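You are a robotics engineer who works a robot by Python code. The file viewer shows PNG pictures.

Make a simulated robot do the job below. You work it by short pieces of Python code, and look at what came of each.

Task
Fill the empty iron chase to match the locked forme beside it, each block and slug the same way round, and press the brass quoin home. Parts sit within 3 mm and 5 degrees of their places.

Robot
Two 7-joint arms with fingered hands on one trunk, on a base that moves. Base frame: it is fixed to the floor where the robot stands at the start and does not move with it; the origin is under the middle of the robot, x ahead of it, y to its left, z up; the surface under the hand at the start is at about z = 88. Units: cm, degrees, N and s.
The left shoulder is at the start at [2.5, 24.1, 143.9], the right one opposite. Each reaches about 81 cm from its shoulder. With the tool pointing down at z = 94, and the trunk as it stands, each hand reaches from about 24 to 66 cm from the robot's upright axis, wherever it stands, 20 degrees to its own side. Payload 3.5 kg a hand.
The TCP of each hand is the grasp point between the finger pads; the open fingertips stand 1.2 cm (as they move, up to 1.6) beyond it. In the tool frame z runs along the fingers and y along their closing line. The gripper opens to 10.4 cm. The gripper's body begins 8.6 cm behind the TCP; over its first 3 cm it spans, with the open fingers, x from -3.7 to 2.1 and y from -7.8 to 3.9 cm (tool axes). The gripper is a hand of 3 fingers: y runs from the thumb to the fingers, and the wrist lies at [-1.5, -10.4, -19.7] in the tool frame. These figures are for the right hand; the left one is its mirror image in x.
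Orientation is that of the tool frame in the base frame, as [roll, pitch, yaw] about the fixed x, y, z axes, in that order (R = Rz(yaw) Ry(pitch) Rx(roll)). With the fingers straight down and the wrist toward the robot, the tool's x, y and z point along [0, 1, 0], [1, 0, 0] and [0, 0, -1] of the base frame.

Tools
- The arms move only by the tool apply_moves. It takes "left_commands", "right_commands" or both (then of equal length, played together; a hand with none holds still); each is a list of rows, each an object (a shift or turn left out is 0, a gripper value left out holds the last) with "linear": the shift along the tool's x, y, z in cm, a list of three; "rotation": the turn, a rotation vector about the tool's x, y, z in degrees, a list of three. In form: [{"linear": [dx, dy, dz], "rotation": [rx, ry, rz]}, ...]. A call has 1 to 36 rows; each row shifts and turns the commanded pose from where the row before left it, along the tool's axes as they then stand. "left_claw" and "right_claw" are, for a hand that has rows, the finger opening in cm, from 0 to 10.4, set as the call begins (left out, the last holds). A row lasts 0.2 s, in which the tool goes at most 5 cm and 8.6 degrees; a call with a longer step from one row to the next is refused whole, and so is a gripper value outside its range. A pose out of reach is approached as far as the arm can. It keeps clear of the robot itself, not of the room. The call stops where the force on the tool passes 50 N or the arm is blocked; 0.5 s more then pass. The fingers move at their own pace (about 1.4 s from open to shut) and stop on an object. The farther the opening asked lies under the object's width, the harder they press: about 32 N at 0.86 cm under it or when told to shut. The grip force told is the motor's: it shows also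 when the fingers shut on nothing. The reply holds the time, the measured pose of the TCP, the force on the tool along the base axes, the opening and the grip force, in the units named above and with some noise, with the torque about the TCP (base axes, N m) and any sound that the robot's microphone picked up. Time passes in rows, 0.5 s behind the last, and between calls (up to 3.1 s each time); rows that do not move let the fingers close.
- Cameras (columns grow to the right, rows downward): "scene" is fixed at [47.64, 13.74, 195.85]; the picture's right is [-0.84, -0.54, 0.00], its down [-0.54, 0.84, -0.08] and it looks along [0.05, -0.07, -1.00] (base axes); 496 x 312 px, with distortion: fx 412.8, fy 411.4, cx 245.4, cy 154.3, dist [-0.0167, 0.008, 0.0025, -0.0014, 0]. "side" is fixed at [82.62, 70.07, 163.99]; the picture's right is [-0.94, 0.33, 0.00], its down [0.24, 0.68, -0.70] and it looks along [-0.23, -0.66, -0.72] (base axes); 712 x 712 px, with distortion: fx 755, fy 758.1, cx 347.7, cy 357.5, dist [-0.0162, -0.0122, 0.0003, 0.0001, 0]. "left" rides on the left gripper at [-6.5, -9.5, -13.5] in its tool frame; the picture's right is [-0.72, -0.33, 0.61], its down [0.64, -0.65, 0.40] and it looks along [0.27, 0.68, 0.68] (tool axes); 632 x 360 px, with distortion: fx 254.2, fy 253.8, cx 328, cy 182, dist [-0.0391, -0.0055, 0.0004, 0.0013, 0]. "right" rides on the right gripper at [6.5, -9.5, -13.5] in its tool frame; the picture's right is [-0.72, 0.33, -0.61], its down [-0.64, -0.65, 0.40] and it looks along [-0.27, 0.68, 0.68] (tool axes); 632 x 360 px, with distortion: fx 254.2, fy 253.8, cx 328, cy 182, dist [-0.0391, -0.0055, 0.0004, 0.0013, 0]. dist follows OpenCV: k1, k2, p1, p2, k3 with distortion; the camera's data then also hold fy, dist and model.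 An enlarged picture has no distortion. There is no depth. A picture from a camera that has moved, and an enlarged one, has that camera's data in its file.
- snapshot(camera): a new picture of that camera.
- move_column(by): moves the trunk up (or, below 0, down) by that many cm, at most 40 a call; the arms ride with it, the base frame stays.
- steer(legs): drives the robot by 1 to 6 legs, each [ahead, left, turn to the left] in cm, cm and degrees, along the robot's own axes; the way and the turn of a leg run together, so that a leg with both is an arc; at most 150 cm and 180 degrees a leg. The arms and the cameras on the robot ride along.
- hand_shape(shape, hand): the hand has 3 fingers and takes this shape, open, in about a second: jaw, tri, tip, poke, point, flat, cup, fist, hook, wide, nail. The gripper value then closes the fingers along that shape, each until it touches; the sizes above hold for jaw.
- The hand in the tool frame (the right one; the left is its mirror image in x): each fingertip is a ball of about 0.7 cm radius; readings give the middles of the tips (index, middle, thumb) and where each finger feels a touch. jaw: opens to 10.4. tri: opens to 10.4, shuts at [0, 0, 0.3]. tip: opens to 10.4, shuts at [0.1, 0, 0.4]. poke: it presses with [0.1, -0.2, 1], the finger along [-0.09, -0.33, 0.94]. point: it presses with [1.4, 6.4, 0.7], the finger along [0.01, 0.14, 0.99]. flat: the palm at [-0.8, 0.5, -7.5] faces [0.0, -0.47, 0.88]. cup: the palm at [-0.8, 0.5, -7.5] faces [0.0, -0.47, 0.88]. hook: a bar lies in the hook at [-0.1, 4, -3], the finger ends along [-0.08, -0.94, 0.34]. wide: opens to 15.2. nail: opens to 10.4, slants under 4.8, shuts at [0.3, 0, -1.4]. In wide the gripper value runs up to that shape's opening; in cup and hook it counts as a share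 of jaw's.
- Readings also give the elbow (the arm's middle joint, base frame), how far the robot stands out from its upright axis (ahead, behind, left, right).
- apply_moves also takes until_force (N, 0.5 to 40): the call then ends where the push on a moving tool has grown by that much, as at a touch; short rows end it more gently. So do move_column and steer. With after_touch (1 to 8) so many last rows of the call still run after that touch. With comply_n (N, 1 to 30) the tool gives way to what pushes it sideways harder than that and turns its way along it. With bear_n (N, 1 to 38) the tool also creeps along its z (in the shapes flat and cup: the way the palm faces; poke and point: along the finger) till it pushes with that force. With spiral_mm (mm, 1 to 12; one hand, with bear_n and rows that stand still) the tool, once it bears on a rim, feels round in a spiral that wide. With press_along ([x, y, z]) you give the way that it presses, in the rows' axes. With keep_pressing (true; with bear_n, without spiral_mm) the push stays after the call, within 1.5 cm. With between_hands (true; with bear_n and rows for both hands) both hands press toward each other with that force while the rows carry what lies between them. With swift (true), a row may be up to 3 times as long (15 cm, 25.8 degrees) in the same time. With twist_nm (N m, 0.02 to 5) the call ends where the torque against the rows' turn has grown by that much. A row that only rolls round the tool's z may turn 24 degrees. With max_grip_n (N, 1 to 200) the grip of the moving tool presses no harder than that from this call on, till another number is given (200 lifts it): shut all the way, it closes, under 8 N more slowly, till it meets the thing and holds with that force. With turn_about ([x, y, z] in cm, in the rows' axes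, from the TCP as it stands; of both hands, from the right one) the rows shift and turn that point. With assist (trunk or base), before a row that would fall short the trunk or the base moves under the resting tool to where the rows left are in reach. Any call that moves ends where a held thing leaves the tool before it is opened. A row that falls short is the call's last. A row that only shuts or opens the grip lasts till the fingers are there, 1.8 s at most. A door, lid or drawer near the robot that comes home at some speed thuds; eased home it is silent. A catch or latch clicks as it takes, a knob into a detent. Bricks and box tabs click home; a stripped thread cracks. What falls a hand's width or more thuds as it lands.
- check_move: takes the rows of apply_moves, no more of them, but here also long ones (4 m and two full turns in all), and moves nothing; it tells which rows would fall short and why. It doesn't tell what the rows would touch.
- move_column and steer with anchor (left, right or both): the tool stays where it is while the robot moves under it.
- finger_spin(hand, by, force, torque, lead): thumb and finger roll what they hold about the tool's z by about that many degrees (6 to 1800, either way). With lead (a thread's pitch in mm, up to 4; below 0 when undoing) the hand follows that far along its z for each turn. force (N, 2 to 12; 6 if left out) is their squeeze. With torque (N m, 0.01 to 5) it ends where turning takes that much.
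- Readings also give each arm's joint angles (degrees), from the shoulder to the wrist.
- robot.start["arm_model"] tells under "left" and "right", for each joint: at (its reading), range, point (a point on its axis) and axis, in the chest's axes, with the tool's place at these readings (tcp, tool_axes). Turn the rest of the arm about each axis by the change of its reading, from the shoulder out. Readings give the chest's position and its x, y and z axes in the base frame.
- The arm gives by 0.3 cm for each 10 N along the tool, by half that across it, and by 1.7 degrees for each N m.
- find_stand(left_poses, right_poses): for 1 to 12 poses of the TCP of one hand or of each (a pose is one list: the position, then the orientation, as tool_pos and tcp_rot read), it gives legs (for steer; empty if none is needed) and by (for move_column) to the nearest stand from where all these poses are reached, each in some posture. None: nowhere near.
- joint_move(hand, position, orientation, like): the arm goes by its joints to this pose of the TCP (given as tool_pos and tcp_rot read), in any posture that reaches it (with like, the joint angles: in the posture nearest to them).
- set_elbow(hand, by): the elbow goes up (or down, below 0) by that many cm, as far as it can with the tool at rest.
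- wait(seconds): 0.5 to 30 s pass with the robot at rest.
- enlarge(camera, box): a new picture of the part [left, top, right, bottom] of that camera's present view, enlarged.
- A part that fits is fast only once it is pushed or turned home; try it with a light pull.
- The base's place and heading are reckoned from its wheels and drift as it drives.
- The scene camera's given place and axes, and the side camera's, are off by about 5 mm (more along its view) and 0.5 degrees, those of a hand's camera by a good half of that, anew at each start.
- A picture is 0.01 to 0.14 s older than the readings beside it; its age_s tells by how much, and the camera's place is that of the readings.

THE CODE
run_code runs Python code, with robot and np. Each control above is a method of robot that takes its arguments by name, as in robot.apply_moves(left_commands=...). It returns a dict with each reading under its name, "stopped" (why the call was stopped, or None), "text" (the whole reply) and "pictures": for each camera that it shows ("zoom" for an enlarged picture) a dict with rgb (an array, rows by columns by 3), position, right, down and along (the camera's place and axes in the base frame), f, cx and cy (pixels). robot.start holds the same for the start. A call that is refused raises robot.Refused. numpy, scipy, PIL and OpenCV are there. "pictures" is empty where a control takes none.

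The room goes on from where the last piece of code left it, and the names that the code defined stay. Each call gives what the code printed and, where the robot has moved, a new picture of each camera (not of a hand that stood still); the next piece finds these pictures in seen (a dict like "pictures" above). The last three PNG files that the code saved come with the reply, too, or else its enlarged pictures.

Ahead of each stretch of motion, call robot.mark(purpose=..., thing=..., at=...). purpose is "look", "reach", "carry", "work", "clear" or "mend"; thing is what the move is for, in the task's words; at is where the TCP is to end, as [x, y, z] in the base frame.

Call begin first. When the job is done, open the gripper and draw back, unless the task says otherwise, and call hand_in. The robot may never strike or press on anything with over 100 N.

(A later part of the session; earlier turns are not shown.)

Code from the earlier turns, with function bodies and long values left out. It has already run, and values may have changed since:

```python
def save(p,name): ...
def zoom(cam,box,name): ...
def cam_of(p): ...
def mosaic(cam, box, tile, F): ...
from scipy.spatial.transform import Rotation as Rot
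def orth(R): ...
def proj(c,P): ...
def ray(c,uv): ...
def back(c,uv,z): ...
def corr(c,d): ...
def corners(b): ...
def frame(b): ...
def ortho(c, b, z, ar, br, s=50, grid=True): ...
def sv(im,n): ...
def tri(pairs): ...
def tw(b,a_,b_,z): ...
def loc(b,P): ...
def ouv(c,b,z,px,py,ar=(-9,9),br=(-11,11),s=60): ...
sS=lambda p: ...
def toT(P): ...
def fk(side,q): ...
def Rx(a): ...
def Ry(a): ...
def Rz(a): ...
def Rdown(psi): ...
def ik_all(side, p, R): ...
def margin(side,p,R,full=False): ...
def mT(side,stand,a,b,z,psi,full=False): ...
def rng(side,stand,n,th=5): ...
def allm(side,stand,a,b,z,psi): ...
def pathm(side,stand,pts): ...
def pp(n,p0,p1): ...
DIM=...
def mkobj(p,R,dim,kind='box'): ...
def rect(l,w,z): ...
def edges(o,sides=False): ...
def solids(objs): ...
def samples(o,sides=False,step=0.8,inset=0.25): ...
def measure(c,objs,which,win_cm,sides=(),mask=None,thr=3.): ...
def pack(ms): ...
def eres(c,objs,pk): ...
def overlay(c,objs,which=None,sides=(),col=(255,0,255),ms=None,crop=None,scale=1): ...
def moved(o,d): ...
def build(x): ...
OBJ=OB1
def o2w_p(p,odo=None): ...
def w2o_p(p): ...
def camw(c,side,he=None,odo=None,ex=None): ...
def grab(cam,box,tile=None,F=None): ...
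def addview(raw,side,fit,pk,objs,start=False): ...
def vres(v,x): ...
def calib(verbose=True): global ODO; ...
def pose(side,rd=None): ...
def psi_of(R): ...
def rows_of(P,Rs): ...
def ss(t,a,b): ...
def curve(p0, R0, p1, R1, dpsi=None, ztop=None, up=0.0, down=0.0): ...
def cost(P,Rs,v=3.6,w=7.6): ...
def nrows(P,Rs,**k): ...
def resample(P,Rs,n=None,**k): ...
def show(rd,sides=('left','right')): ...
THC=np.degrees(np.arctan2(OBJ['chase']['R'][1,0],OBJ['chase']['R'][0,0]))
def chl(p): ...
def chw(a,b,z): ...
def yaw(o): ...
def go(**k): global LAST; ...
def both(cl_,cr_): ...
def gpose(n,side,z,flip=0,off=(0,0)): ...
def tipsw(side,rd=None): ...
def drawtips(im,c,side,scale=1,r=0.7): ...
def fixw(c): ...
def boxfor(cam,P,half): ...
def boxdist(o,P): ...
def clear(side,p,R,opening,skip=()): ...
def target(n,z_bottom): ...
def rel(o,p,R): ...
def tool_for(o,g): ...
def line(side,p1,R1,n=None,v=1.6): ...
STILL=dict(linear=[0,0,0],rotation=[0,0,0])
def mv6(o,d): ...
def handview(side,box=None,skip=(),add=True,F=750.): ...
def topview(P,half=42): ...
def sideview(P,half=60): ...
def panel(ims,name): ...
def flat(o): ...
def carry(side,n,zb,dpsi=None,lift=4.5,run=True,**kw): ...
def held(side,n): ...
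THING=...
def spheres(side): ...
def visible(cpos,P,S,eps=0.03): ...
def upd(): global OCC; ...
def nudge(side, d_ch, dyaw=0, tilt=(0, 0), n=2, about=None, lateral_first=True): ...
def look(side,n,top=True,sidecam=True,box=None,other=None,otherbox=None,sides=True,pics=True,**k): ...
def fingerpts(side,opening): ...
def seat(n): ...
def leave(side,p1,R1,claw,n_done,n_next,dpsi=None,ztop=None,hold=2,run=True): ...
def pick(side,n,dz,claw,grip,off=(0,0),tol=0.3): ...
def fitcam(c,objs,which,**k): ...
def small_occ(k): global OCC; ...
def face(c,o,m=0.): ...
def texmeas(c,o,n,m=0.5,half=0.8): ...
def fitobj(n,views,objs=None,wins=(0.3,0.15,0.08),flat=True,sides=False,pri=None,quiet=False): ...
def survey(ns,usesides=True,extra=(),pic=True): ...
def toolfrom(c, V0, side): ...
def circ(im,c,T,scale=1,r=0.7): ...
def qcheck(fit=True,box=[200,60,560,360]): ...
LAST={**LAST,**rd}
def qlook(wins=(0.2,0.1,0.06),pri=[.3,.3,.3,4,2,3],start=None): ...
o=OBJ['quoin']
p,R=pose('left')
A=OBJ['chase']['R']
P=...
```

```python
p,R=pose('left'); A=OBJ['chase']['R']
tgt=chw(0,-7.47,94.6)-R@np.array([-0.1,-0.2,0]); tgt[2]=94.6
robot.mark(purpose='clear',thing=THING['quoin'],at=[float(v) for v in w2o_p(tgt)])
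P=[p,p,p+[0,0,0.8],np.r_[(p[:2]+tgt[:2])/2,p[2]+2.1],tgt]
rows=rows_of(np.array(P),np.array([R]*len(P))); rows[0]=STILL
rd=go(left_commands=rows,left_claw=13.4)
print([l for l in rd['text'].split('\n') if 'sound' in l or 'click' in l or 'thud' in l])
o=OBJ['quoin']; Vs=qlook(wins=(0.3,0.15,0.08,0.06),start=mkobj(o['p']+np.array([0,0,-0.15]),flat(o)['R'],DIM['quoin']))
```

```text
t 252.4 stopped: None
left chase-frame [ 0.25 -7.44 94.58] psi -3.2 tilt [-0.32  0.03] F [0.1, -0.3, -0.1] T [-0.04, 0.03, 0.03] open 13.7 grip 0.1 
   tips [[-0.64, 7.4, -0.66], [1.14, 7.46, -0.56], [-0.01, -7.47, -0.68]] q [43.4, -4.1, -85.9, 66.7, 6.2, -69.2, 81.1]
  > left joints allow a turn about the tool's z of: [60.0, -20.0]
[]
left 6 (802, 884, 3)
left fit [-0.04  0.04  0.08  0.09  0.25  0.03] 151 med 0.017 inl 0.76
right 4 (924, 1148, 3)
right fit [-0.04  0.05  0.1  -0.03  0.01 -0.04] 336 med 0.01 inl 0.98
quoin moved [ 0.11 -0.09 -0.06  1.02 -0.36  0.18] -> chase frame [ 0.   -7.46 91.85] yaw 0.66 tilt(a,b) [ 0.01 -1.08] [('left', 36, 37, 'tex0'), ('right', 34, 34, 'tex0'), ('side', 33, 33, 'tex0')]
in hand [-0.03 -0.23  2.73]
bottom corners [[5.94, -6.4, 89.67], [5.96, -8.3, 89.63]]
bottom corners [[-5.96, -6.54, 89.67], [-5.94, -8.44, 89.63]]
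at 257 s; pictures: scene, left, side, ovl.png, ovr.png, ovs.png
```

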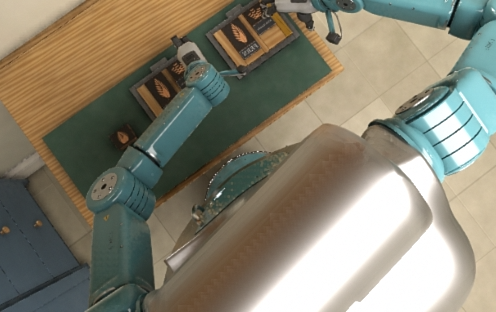

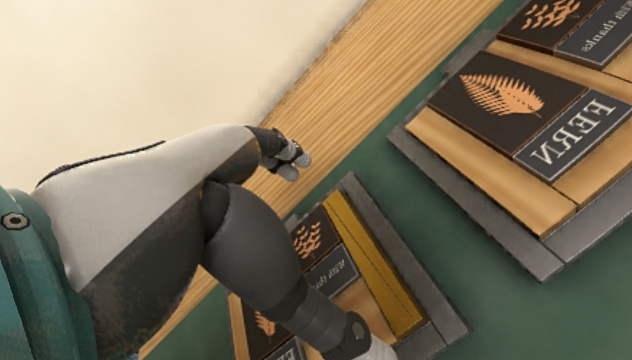

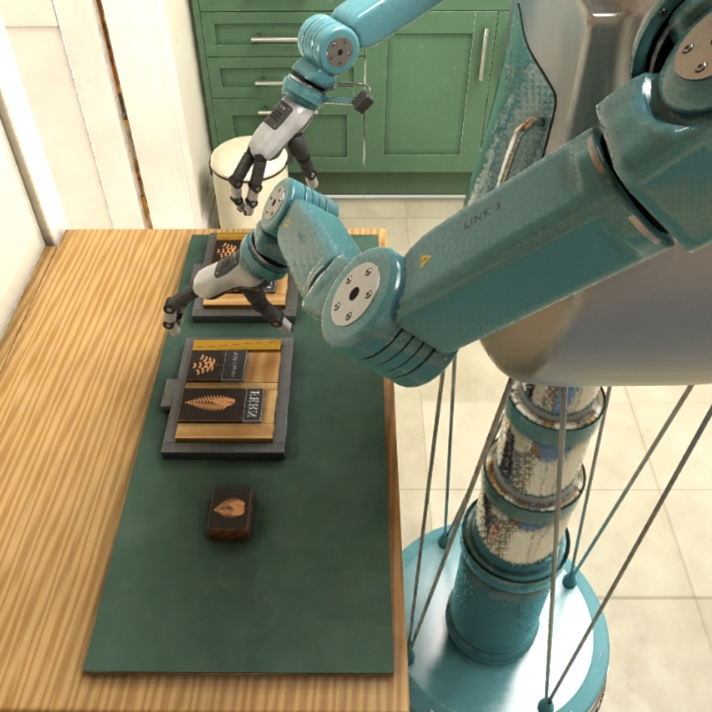

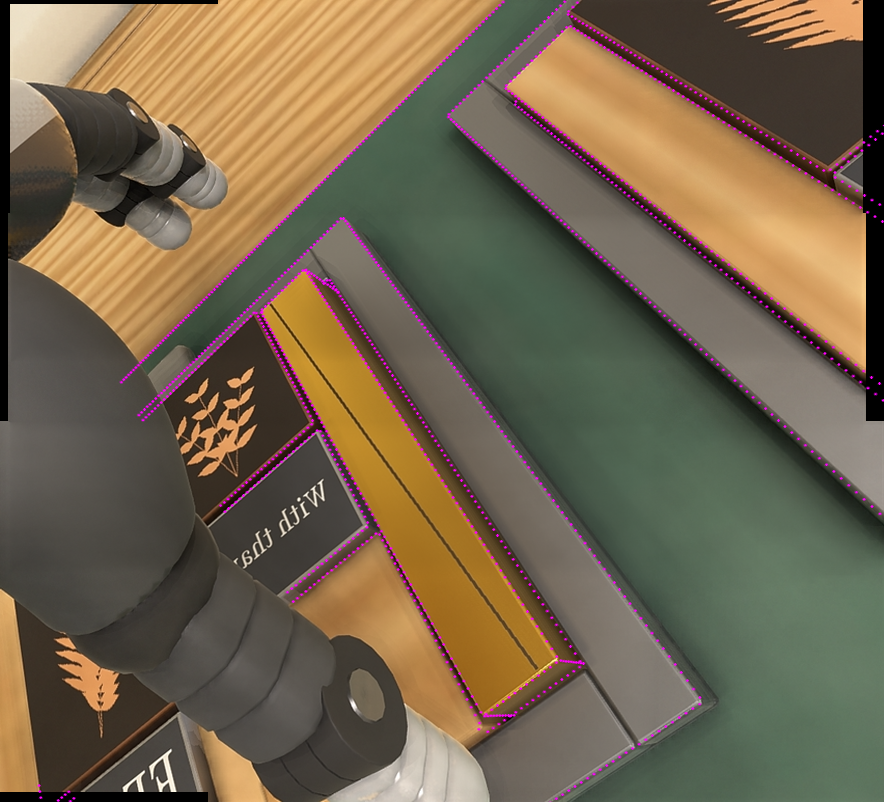

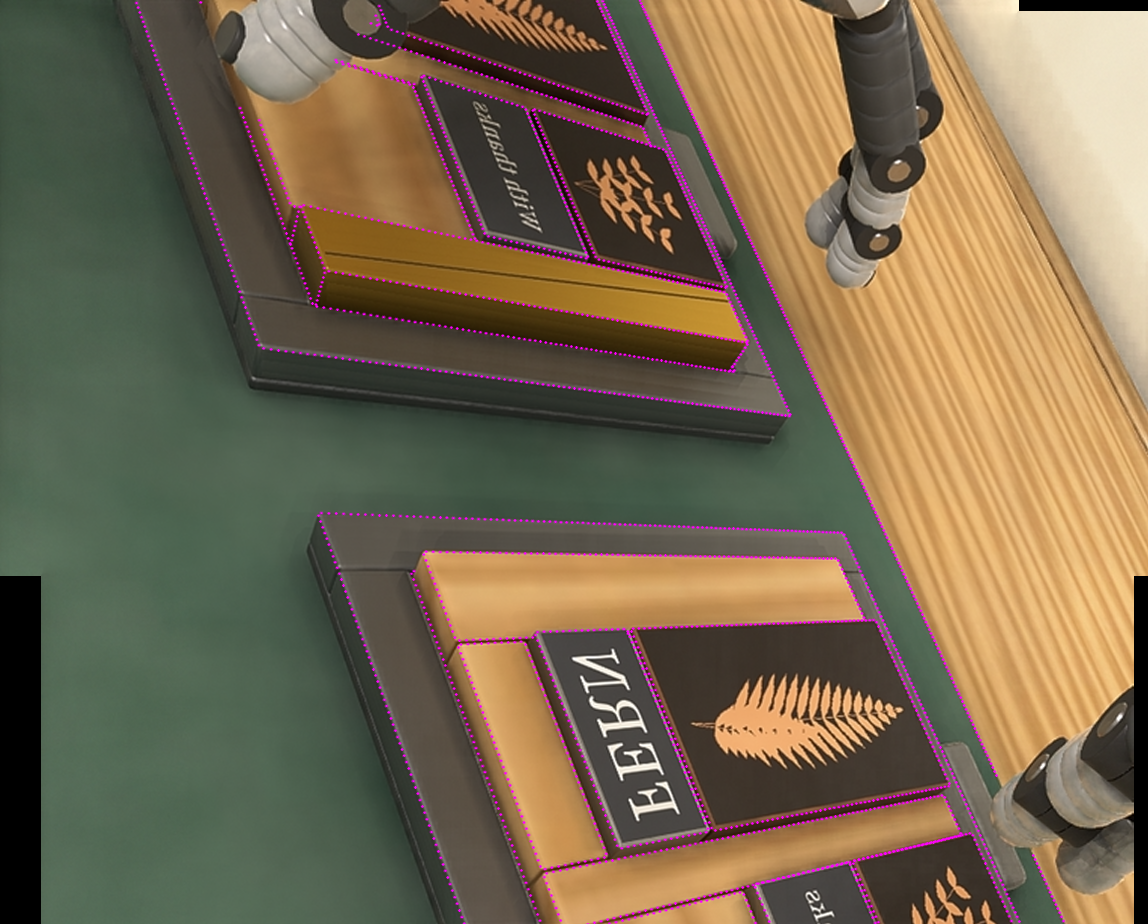

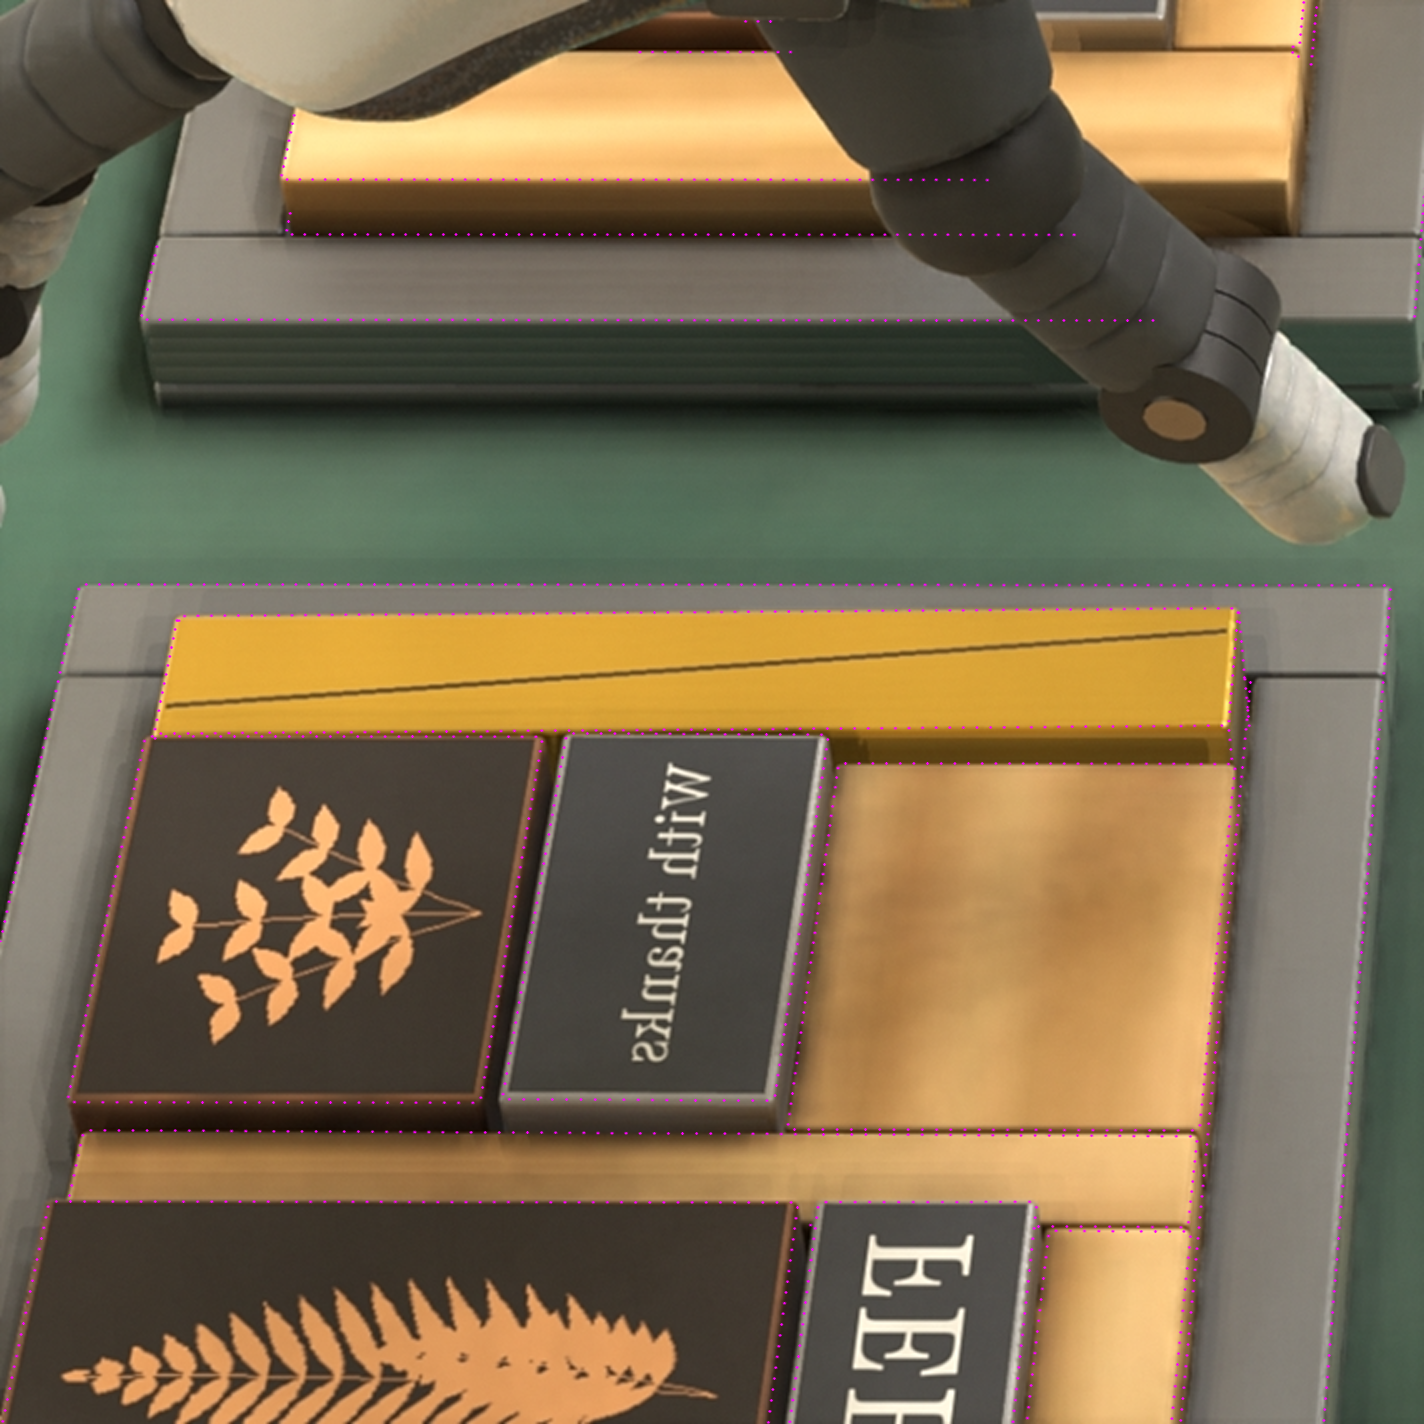

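```python
upd()
cr=handview('right',[200,130,400,320],skip=('r_quoin',),add=False,F=900.)
sd=sideview(OBJ['r_quoin']['p'],50); tv=topview(OBJ['r_quoin']['p'])
rq=fitobj('r_quoin',[cr,sd,tv],flat=False,sides=True,wins=(0.2,0.1,0.06),pri=[.3,.3,.3,1,1,3])
panel([overlay(c,{**OBJ,'r_quoin':rq},sides=['r_quoin']) for c in (cr,sd)],'ref.png')
o=OBJ['quoin']
robot.mark(purpose='work',thing=THING['quoin'],at=[float(v) for v in w2o_p(o['p']+np.array([0,0,0.9]))])
rd=robot.hand_shape(shape='poke',hand='left'); LAST={**LAST,**rd}; show(rd,['left'])
print(np.array([chl(t) for t in tipsw('left')]))
```

```text
right 2 (687, 773, 3)
right fit [-0.01  0.13  0.12 -0.21  0.09 -0.09] 229 med 0.017 inl 0.95
r_quoin moved [-0.02  0.03  0.1   0.8  -0.46 -0.08] -> chase frame [ -0.07 -31.95  91.84] yaw -0.11 tilt(a,b) [-0.16 -0.91] [('right', 44, 48, 'tex0'), ('side', 12, 12, 'tex0'), ('scene', 18, 21, 'tex0')]
t 262.3 stopped: None
left chase-frame [ 0.27 -7.46 94.56] psi -3.2 tilt [-0.32  0.03] F [0.0, -0.6, 0.0] T [-0.02, 0.0, 0.02] open 0.01 grip 0.0 
   tips [[-0.18, 0.33, 0.39], [1.06, -0.37, -4.16], [-0.97, 0.12, -3.88]] q [43.3, -4.2, -85.9, 66.6, 6.1, -69.2, 81.0]
[[ 0.58 -7.66 94.17]
 [-0.02 -6.37 98.72]
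 [ 0.35 -8.43 98.44]]
at 262 s; pictures: scene, left, side, ref.png
```

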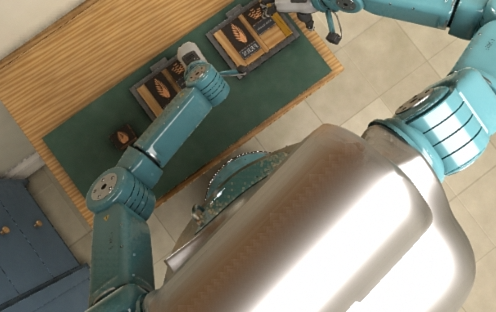

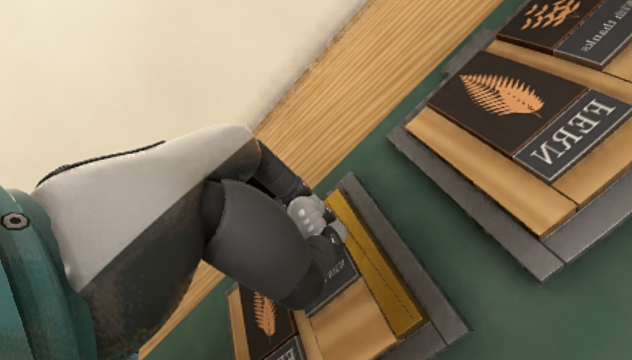

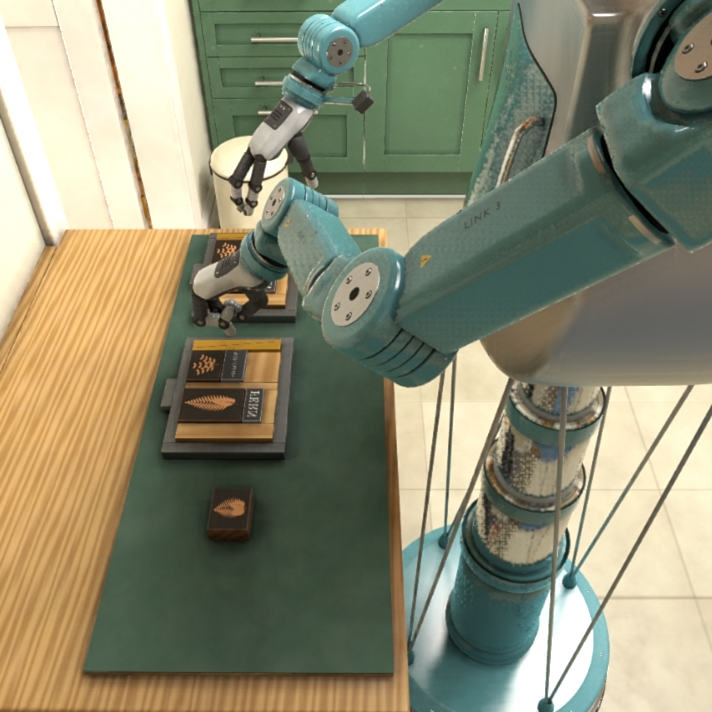

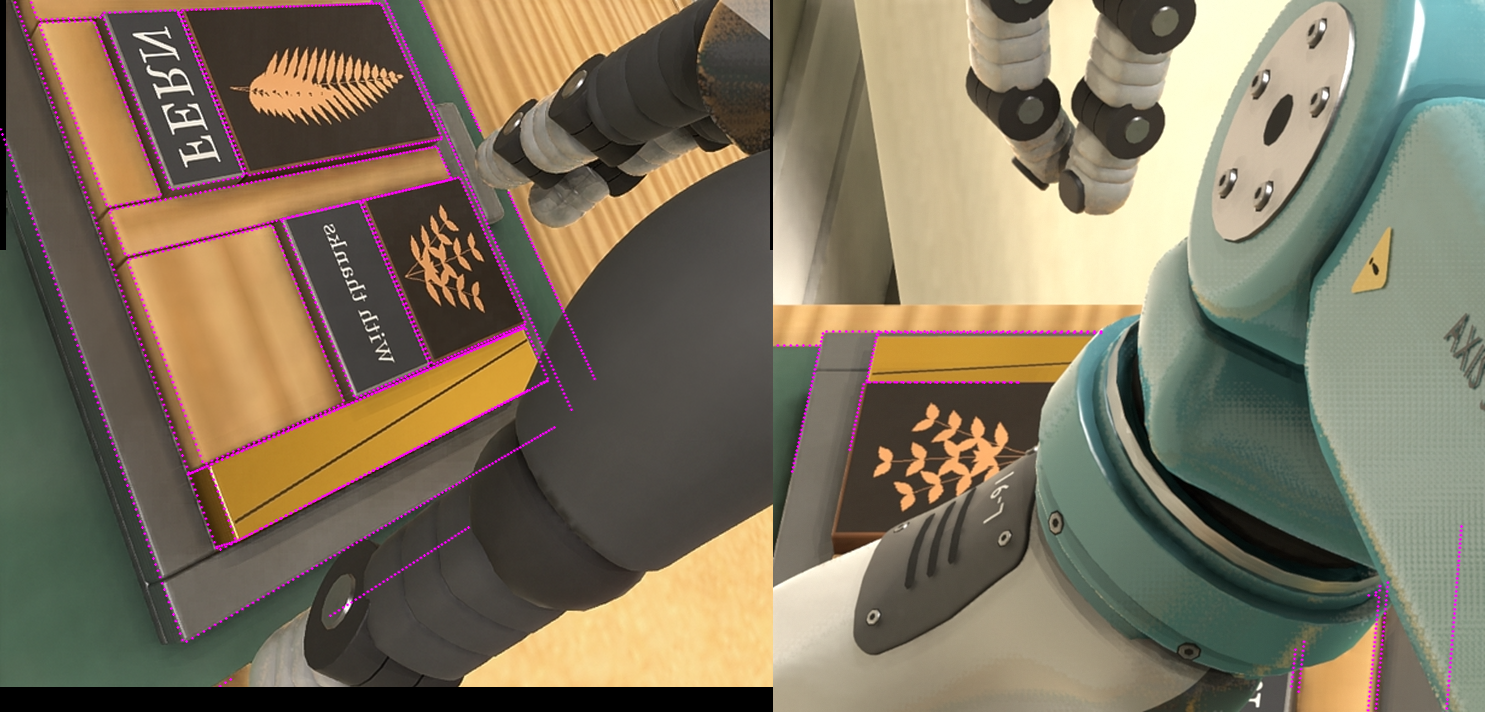

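```python
go(left_commands=nudge('left',[-0.5,0.18,-1.5],n=3),until_force=4)
print(np.array([chl(t) for t in tipsw('left')])[0])
rd=go(left_commands=[STILL]*9,bear_n=25,press_along=[0,0,1])
print(rd['text']); print(np.array([chl(t) for t in tipsw('left')])[0])
Vs=qlook()
```

```text
t 265.6 stopped: None
left chase-frame [-0.1  -7.05 92.89] psi -3.2 tilt [-0.32  0.03] F [0.1, -0.9, 0.3] T [-0.02, 0.0, -0.02] open 0.01 grip 0.1 
   tips [[-0.2, -0.07, 0.38], [0.86, -0.31, -4.74], [-0.63, -0.38, -4.12]] q [41.9, -4.6, -86.4, 64.3, 4.7, -67.2, 81.9]
  > left joints allow a turn about the tool's z of: [60.0, -20.0]
[-0.19 -7.25 92.51]
t 268.1 stopped: None
left chase-frame [ 0.14 -7.09 92.49] psi -3.3 tilt [ 0.2 -0.3] F [1.7, 7.0, 27.7] T [-0.07, 0.06, -0.02] open 0.01 grip 0.0 
   tips [[-0.31, -0.3, 0.17], [0.86, -0.31, -4.74], [-0.63, -0.38, -4.12]] q [41.4, -5.3, -86.2, 62.0, 3.6, -65.3, 82.1]
  > left_mean force: [2.33, 4.56, 20.72]
  > left_touch: [[-0.44, -0.07, 0.97], -, -]
  > right_mean force: [-0.09, -0.02, -0.13]
  > left joints allow a turn about the tool's z of: [50.0, -10.0]
  > heard: snap
time: 268.1
left_tool_pos: [72.85, -3.9, 92.64]
left_tcp_rot: [179.7, 0.2, 66.8]
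left_contact_force: [1.7, 7.0, 27.7]
left_mean force: [2.33, 4.56, 20.72]
left_wrist_torque: [-0.07, 0.06, -0.02]
left_opening: 0.01
left_grasp_force: 0.0
left_shape: poke
left_fingertips: [[-0.31, -0.3, 0.17], [0.86, -0.31, -4.74], [-0.63, -0.38, -4.12]]
left_touch: [[-0.44, -0.07, 0.97], -, -]
left_joint angles: [41.4, -5.3, -86.2, 62.0, 3.6, -65.3, 82.1]
left_elbow: [62.59, 27.89, 121.67]
right_tool_pos: [60.03, -24.78, 100.11]
right_tcp_rot: [-179.8, -0.1, 104.8]
right_contact_force: [0.2, -0.5, -0.2]
right_mean force: [-0.09, -0.02, -0.13]
right_wrist_torque: [-0.01, -0.01, 0.03]
right_opening: 9.79
right_grasp_force: 0.0
right_shape: jaw
right_fingertips: [[0.64, 5.72, 0.3], [-1.05, 5.94, 0.41], [-0.01, -5.89, 0.27]]
right_joint angles: [6.4, 65.5, -36.0, 106.4, 60.1, -34.7, -5.6]
right_elbow: [24.66, -31.85, 130.24]
left joints allow a turn about the tool's z of: [50.0, -10.0]
trunk travel left (down, up): [-53.3, 22.1]
robot x, y, heading: [36.14, 17.95, -19.7]
stands out: [46.5, 24.0, 29.9, 58.1]
chest position: [36.23, 18.06, 143.93]
chest axes: [[0.9415, -0.3366, -0.0135], [0.3366, 0.9416, -0.001], [0.0131, -0.0037, 0.9999]]
heard: snap
[-0.17 -7.38 92.32]
left 6 (802, 884, 3)
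left fit [ 0.06 -0.03  0.02 -0.02  0.1  -0.08] 134 med 0.021 inl 0.78
right 4 (924, 1148, 3)
right fit [-0.06  0.1   0.09 -0.04  0.07  0.01] 295 med 0.013 inl 0.97
quoin moved [-0.01 -0.03 -0.12 -0.22  0.06 -0.18] -> chase frame [ 0.01 -7.5  91.73] yaw 0.47 tilt(a,b) [-0.01 -0.86] [('left', 23, 25, 'tex0'), ('right', 27, 30, 'tex0'), ('side', 25, 26, 'tex0')]
in hand [-0.41 -0.12  0.76]
bottom corners [[5.95, -6.47, 89.55], [5.96, -8.37, 89.52]]
bottom corners [[-5.95, -6.56, 89.54], [-5.94, -8.46, 89.52]]
at 274 s; pictures: scene, left, side, ovl.png, ovr.png, ovs.png
```

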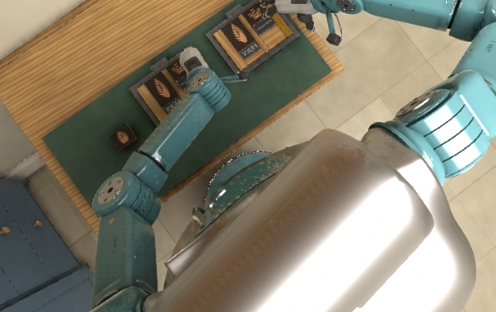

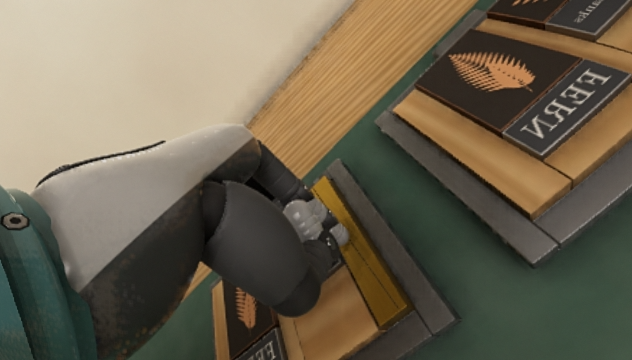

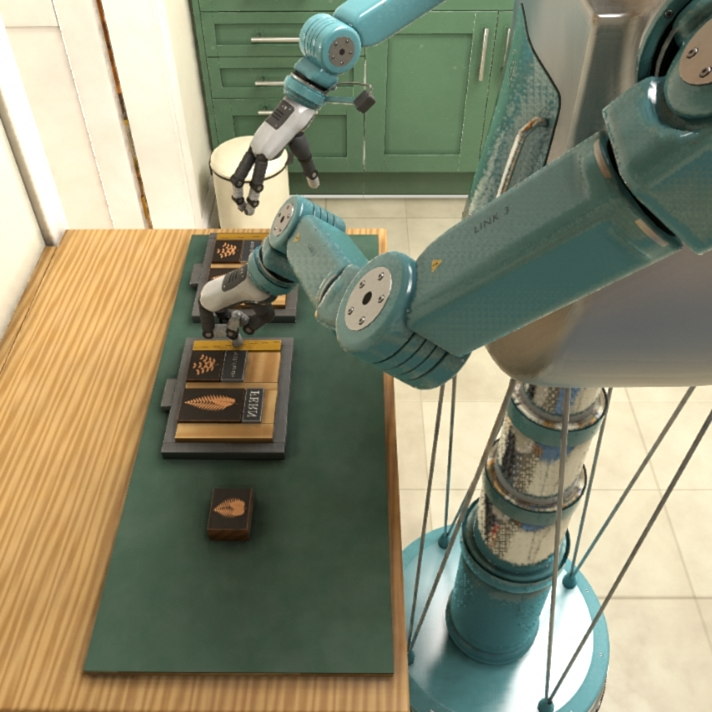

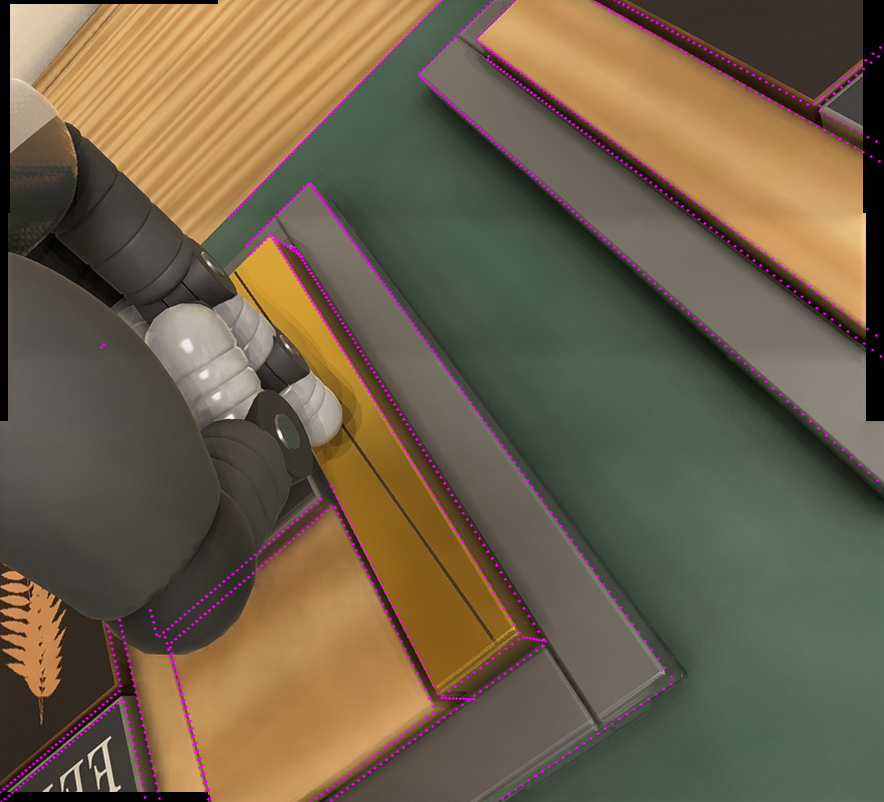

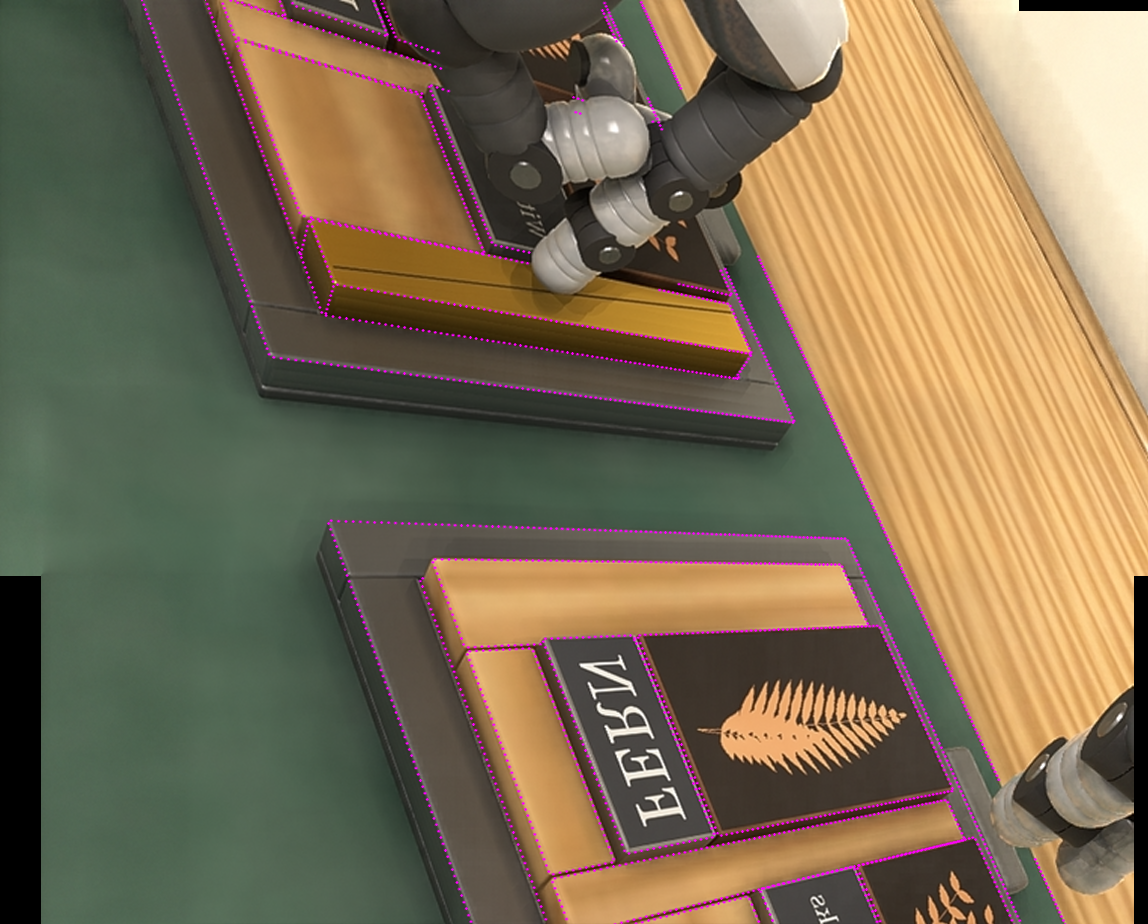

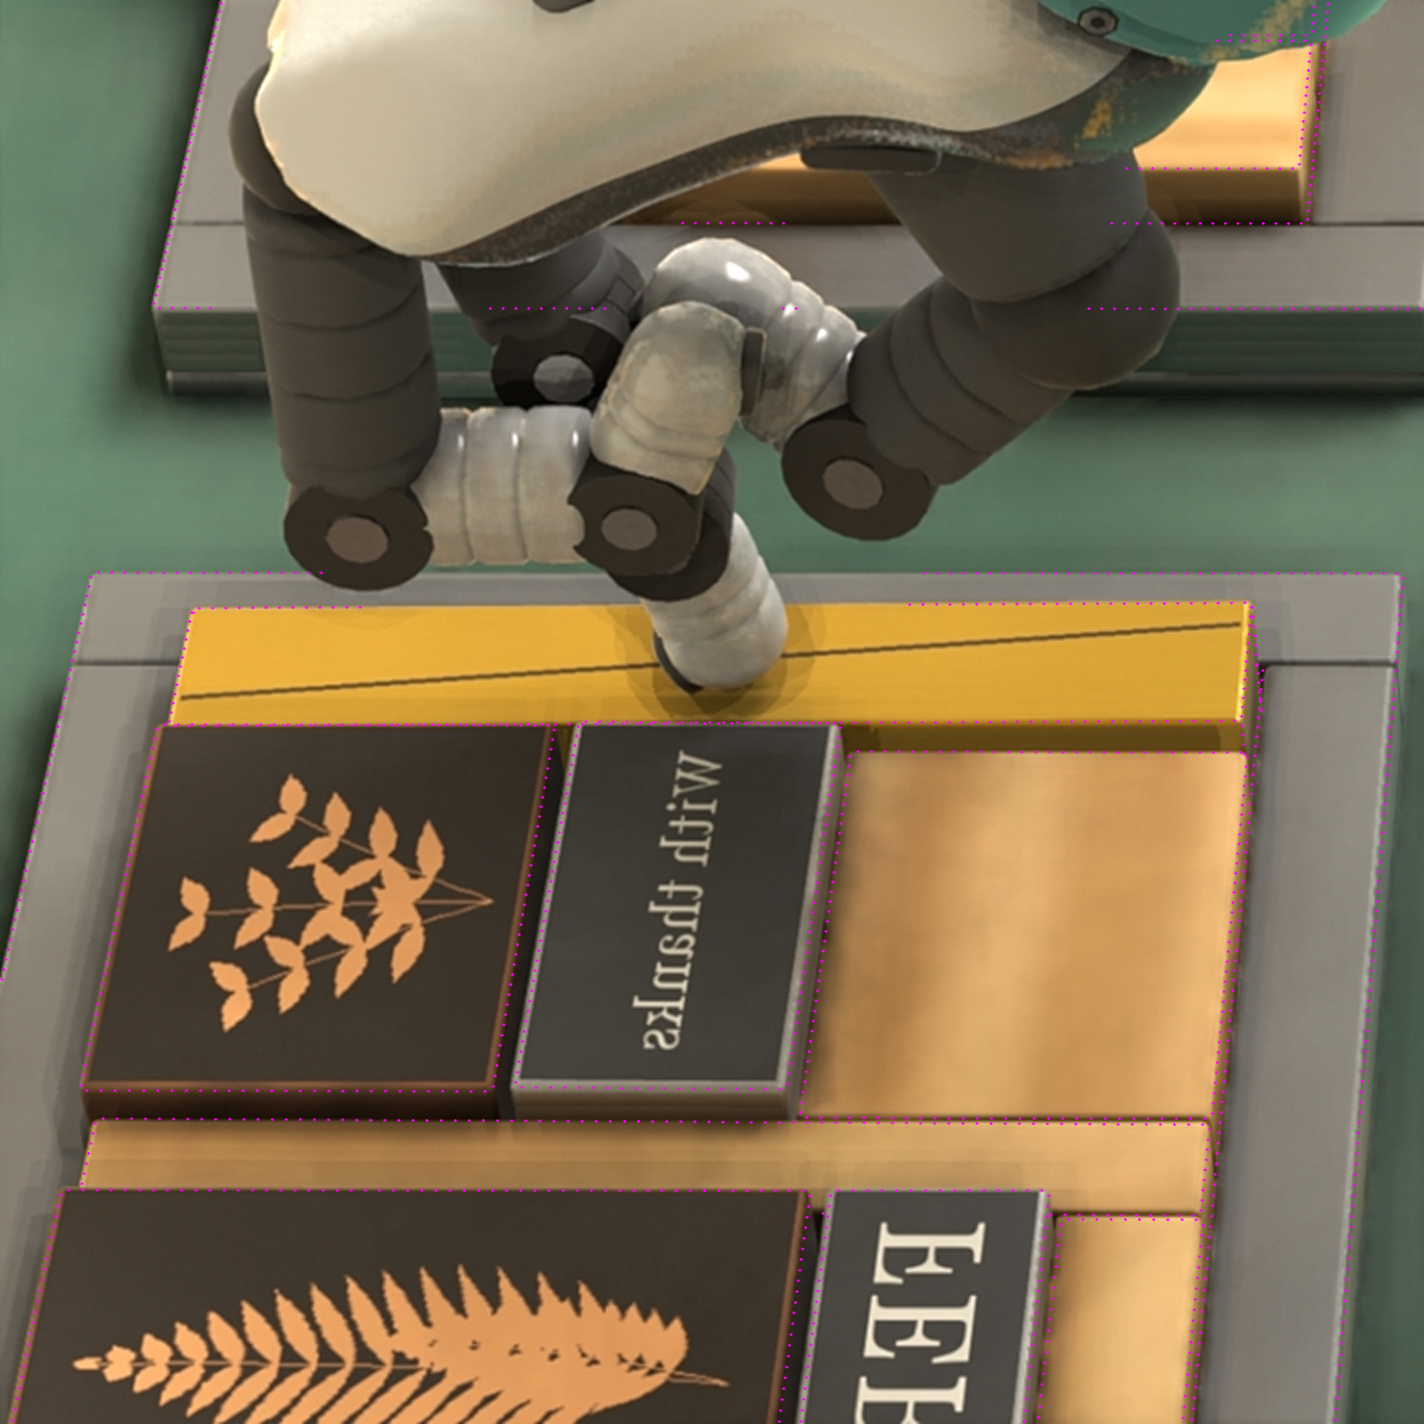

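```python
p,R=pose('left')
p1=chw(-13,8,104); R1=Rdown(THC-25)
P=[p,p+[0,0,1.2],p+[0,0,3.2]]; Rs=[R,R,R]
from scipy.spatial.transform import Slerp
sl=Slerp([0,1],Rot.from_matrix([R,R1])); c0=P[-1]; c1=c0+np.array([0,0,6.])
for t in np.linspace(0,1,10)[1:]:
    P.append((1-t)**2*c0+2*t*(1-t)*c1+t*t*p1); Rs.append(sl(t**1.5).as_matrix())
rows=rows_of(np.array(P),np.array(Rs))
print(max(np.linalg.norm(r['linear']) for r in rows),max(np.linalg.norm(r['rotation']) for r in rows))
print(robot.check_move(left_commands=rows)['text'])
robot.mark(purpose='clear',thing=THING['quoin'],at=[float(v) for v in w2o_p(p1)])
rd=go(left_commands=rows)
rd=robot.hand_shape(shape='jaw',hand='left'); LAST={**LAST,**rd}; show(rd,['left'])
```

```text
4.236971869153724 3.511490801639668
every row is in reach
left fingertips at the last pose, as now bent (base frame): [[65.2, 14.7, 102.9], [65.9, 15.6, 107.9], [64.8, 14.5, 107.3]]
t 278.9 stopped: None
left chase-frame [-13.06   7.81 103.04] psi -24.8 tilt [-0.64  0.63] F [0.8, -0.1, -0.6] T [0.0, -0.02, 0.0] open 0.01 grip 0.1 
   tips [[-0.23, 0.01, 0.34], [0.86, -0.31, -4.74], [-0.63, -0.38, -4.12]] q [42.6, 38.1, -91.1, 130.0, 7.1, -77.3, 70.5]
  > left joints allow a turn about the tool's z of: [70.0, -50.0]
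  > heard: pop
t 279.9 stopped: None
left chase-frame [-13.03   7.81 103.04] psi -24.8 tilt [-0.64  0.63] F [0.8, 0.6, 0.2] T [0.01, 0.0, -0.02] open 9.74 grip 0.0 
   tips [[-0.62, 5.66, 0.33], [1.14, 5.52, 0.46], [-0.06, -5.62, 0.25]] q [42.6, 38.0, -91.1, 129.9, 7.2, -77.3, 70.4]
at 280 s; pictures: scene, left, side
```

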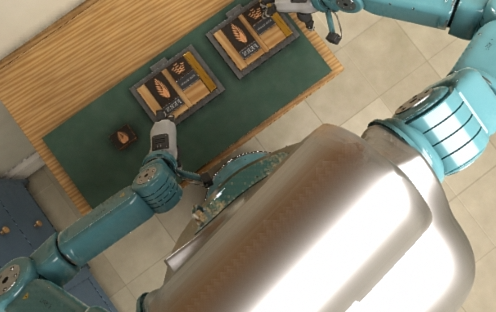

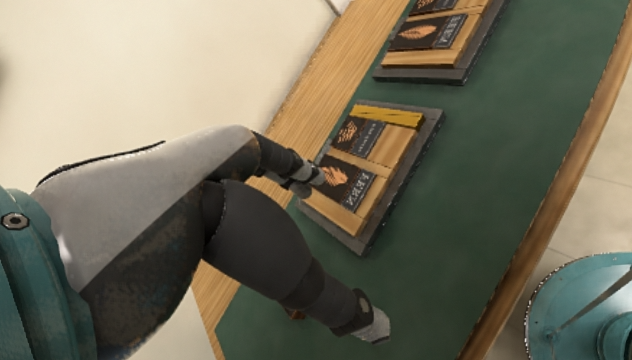

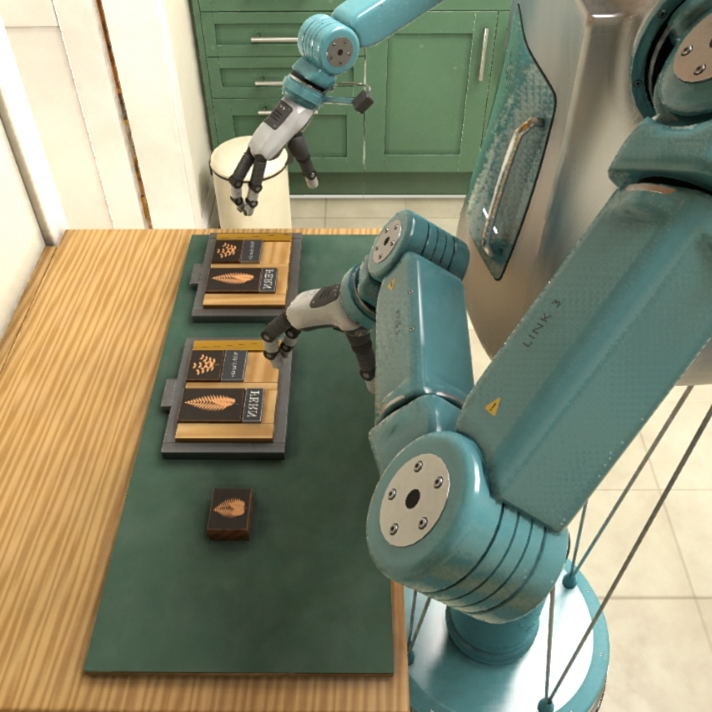

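```python
print(rd['text'][-300:])
def qh(box=[320,80,470,200],start=None):
    upd()
    cl=handview('left',box,skip=('quoin',),add=False,F=1100.)
    cr=handview('right',[120,0,360,200],skip=('quoin',),add=False,F=1100.)
    sd=sideview(chw(0,-7.5,90.8),58); tv=topview(OBJ['quoin']['p'])
    Vs=[cl,cr,sd,tv]
    o=fitobj('quoin',Vs,flat=False,sides=True,wins=(0.2,0.1,0.06),pri=[.3,.3,.3,4,2,3])
    o2=fitobj('quoin',[cr,sd],flat=False,sides=True,wins=(0.2,0.1,0.06),pri=[.3,.3,.3,4,2,3])
    OBJ['quoin']=o
    sv(overlay(cl,OBJ,sides=['quoin']),'ovl.png'); sv(overlay(cr,OBJ,sides=['quoin']),'ovr.png'); sv(overlay(sd,OBJ,sides=['quoin'],scale=2),'ovs.png')
    return Vs
Vpress=Vs
Vs=qh()
```

```text
34.8, -5.5]
right_elbow: [24.66, -31.85, 130.24]
trunk travel left (down, up): [-53.4, 22.0]
robot x, y, heading: [36.13, 17.95, -19.7]
stands out: [44.7, 24.0, 46.3, 58.2]
chest position: [36.43, 17.84, 143.89]
chest axes: [[0.9415, -0.3366, -0.015], [0.3367, 0.9416, 0.0], [0.0141, -0.005, 0.9999]]
left 1 (536, 951, 3)
left fit [0.08 0.04 0.04 0.02 0.09 0.1 ] 184 med 0.016 inl 0.93
right 4 (924, 1148, 3)
right fit [-0.16  0.03 -0.02  0.05  0.05 -0.05] 360 med 0.011 inl 0.98
quoin moved [ 0.02 -0.01 -0.    0.28 -0.1  -0.08] -> chase frame [ 0.02 -7.5  91.73] yaw 0.39 tilt(a,b) [-0.01 -1.16] [('left', 34, 34, 'tex0'), ('right', 34, 35, 'tex0'), ('side', 25, 25, 'tex0'), ('scene', 34, 46, 'tex0')]
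quoin moved [ 0.01  0.   -0.01  0.02 -0.03 -0.06] -> chase frame [ 0.02 -7.49 91.73] yaw 0.41 tilt(a,b) [-0.03 -0.89] [('right', 33, 35, 'tex0'), ('side', 25, 25, 'tex0')]
at 286 s; pictures: ovl.png, ovr.png, ovs.png
```

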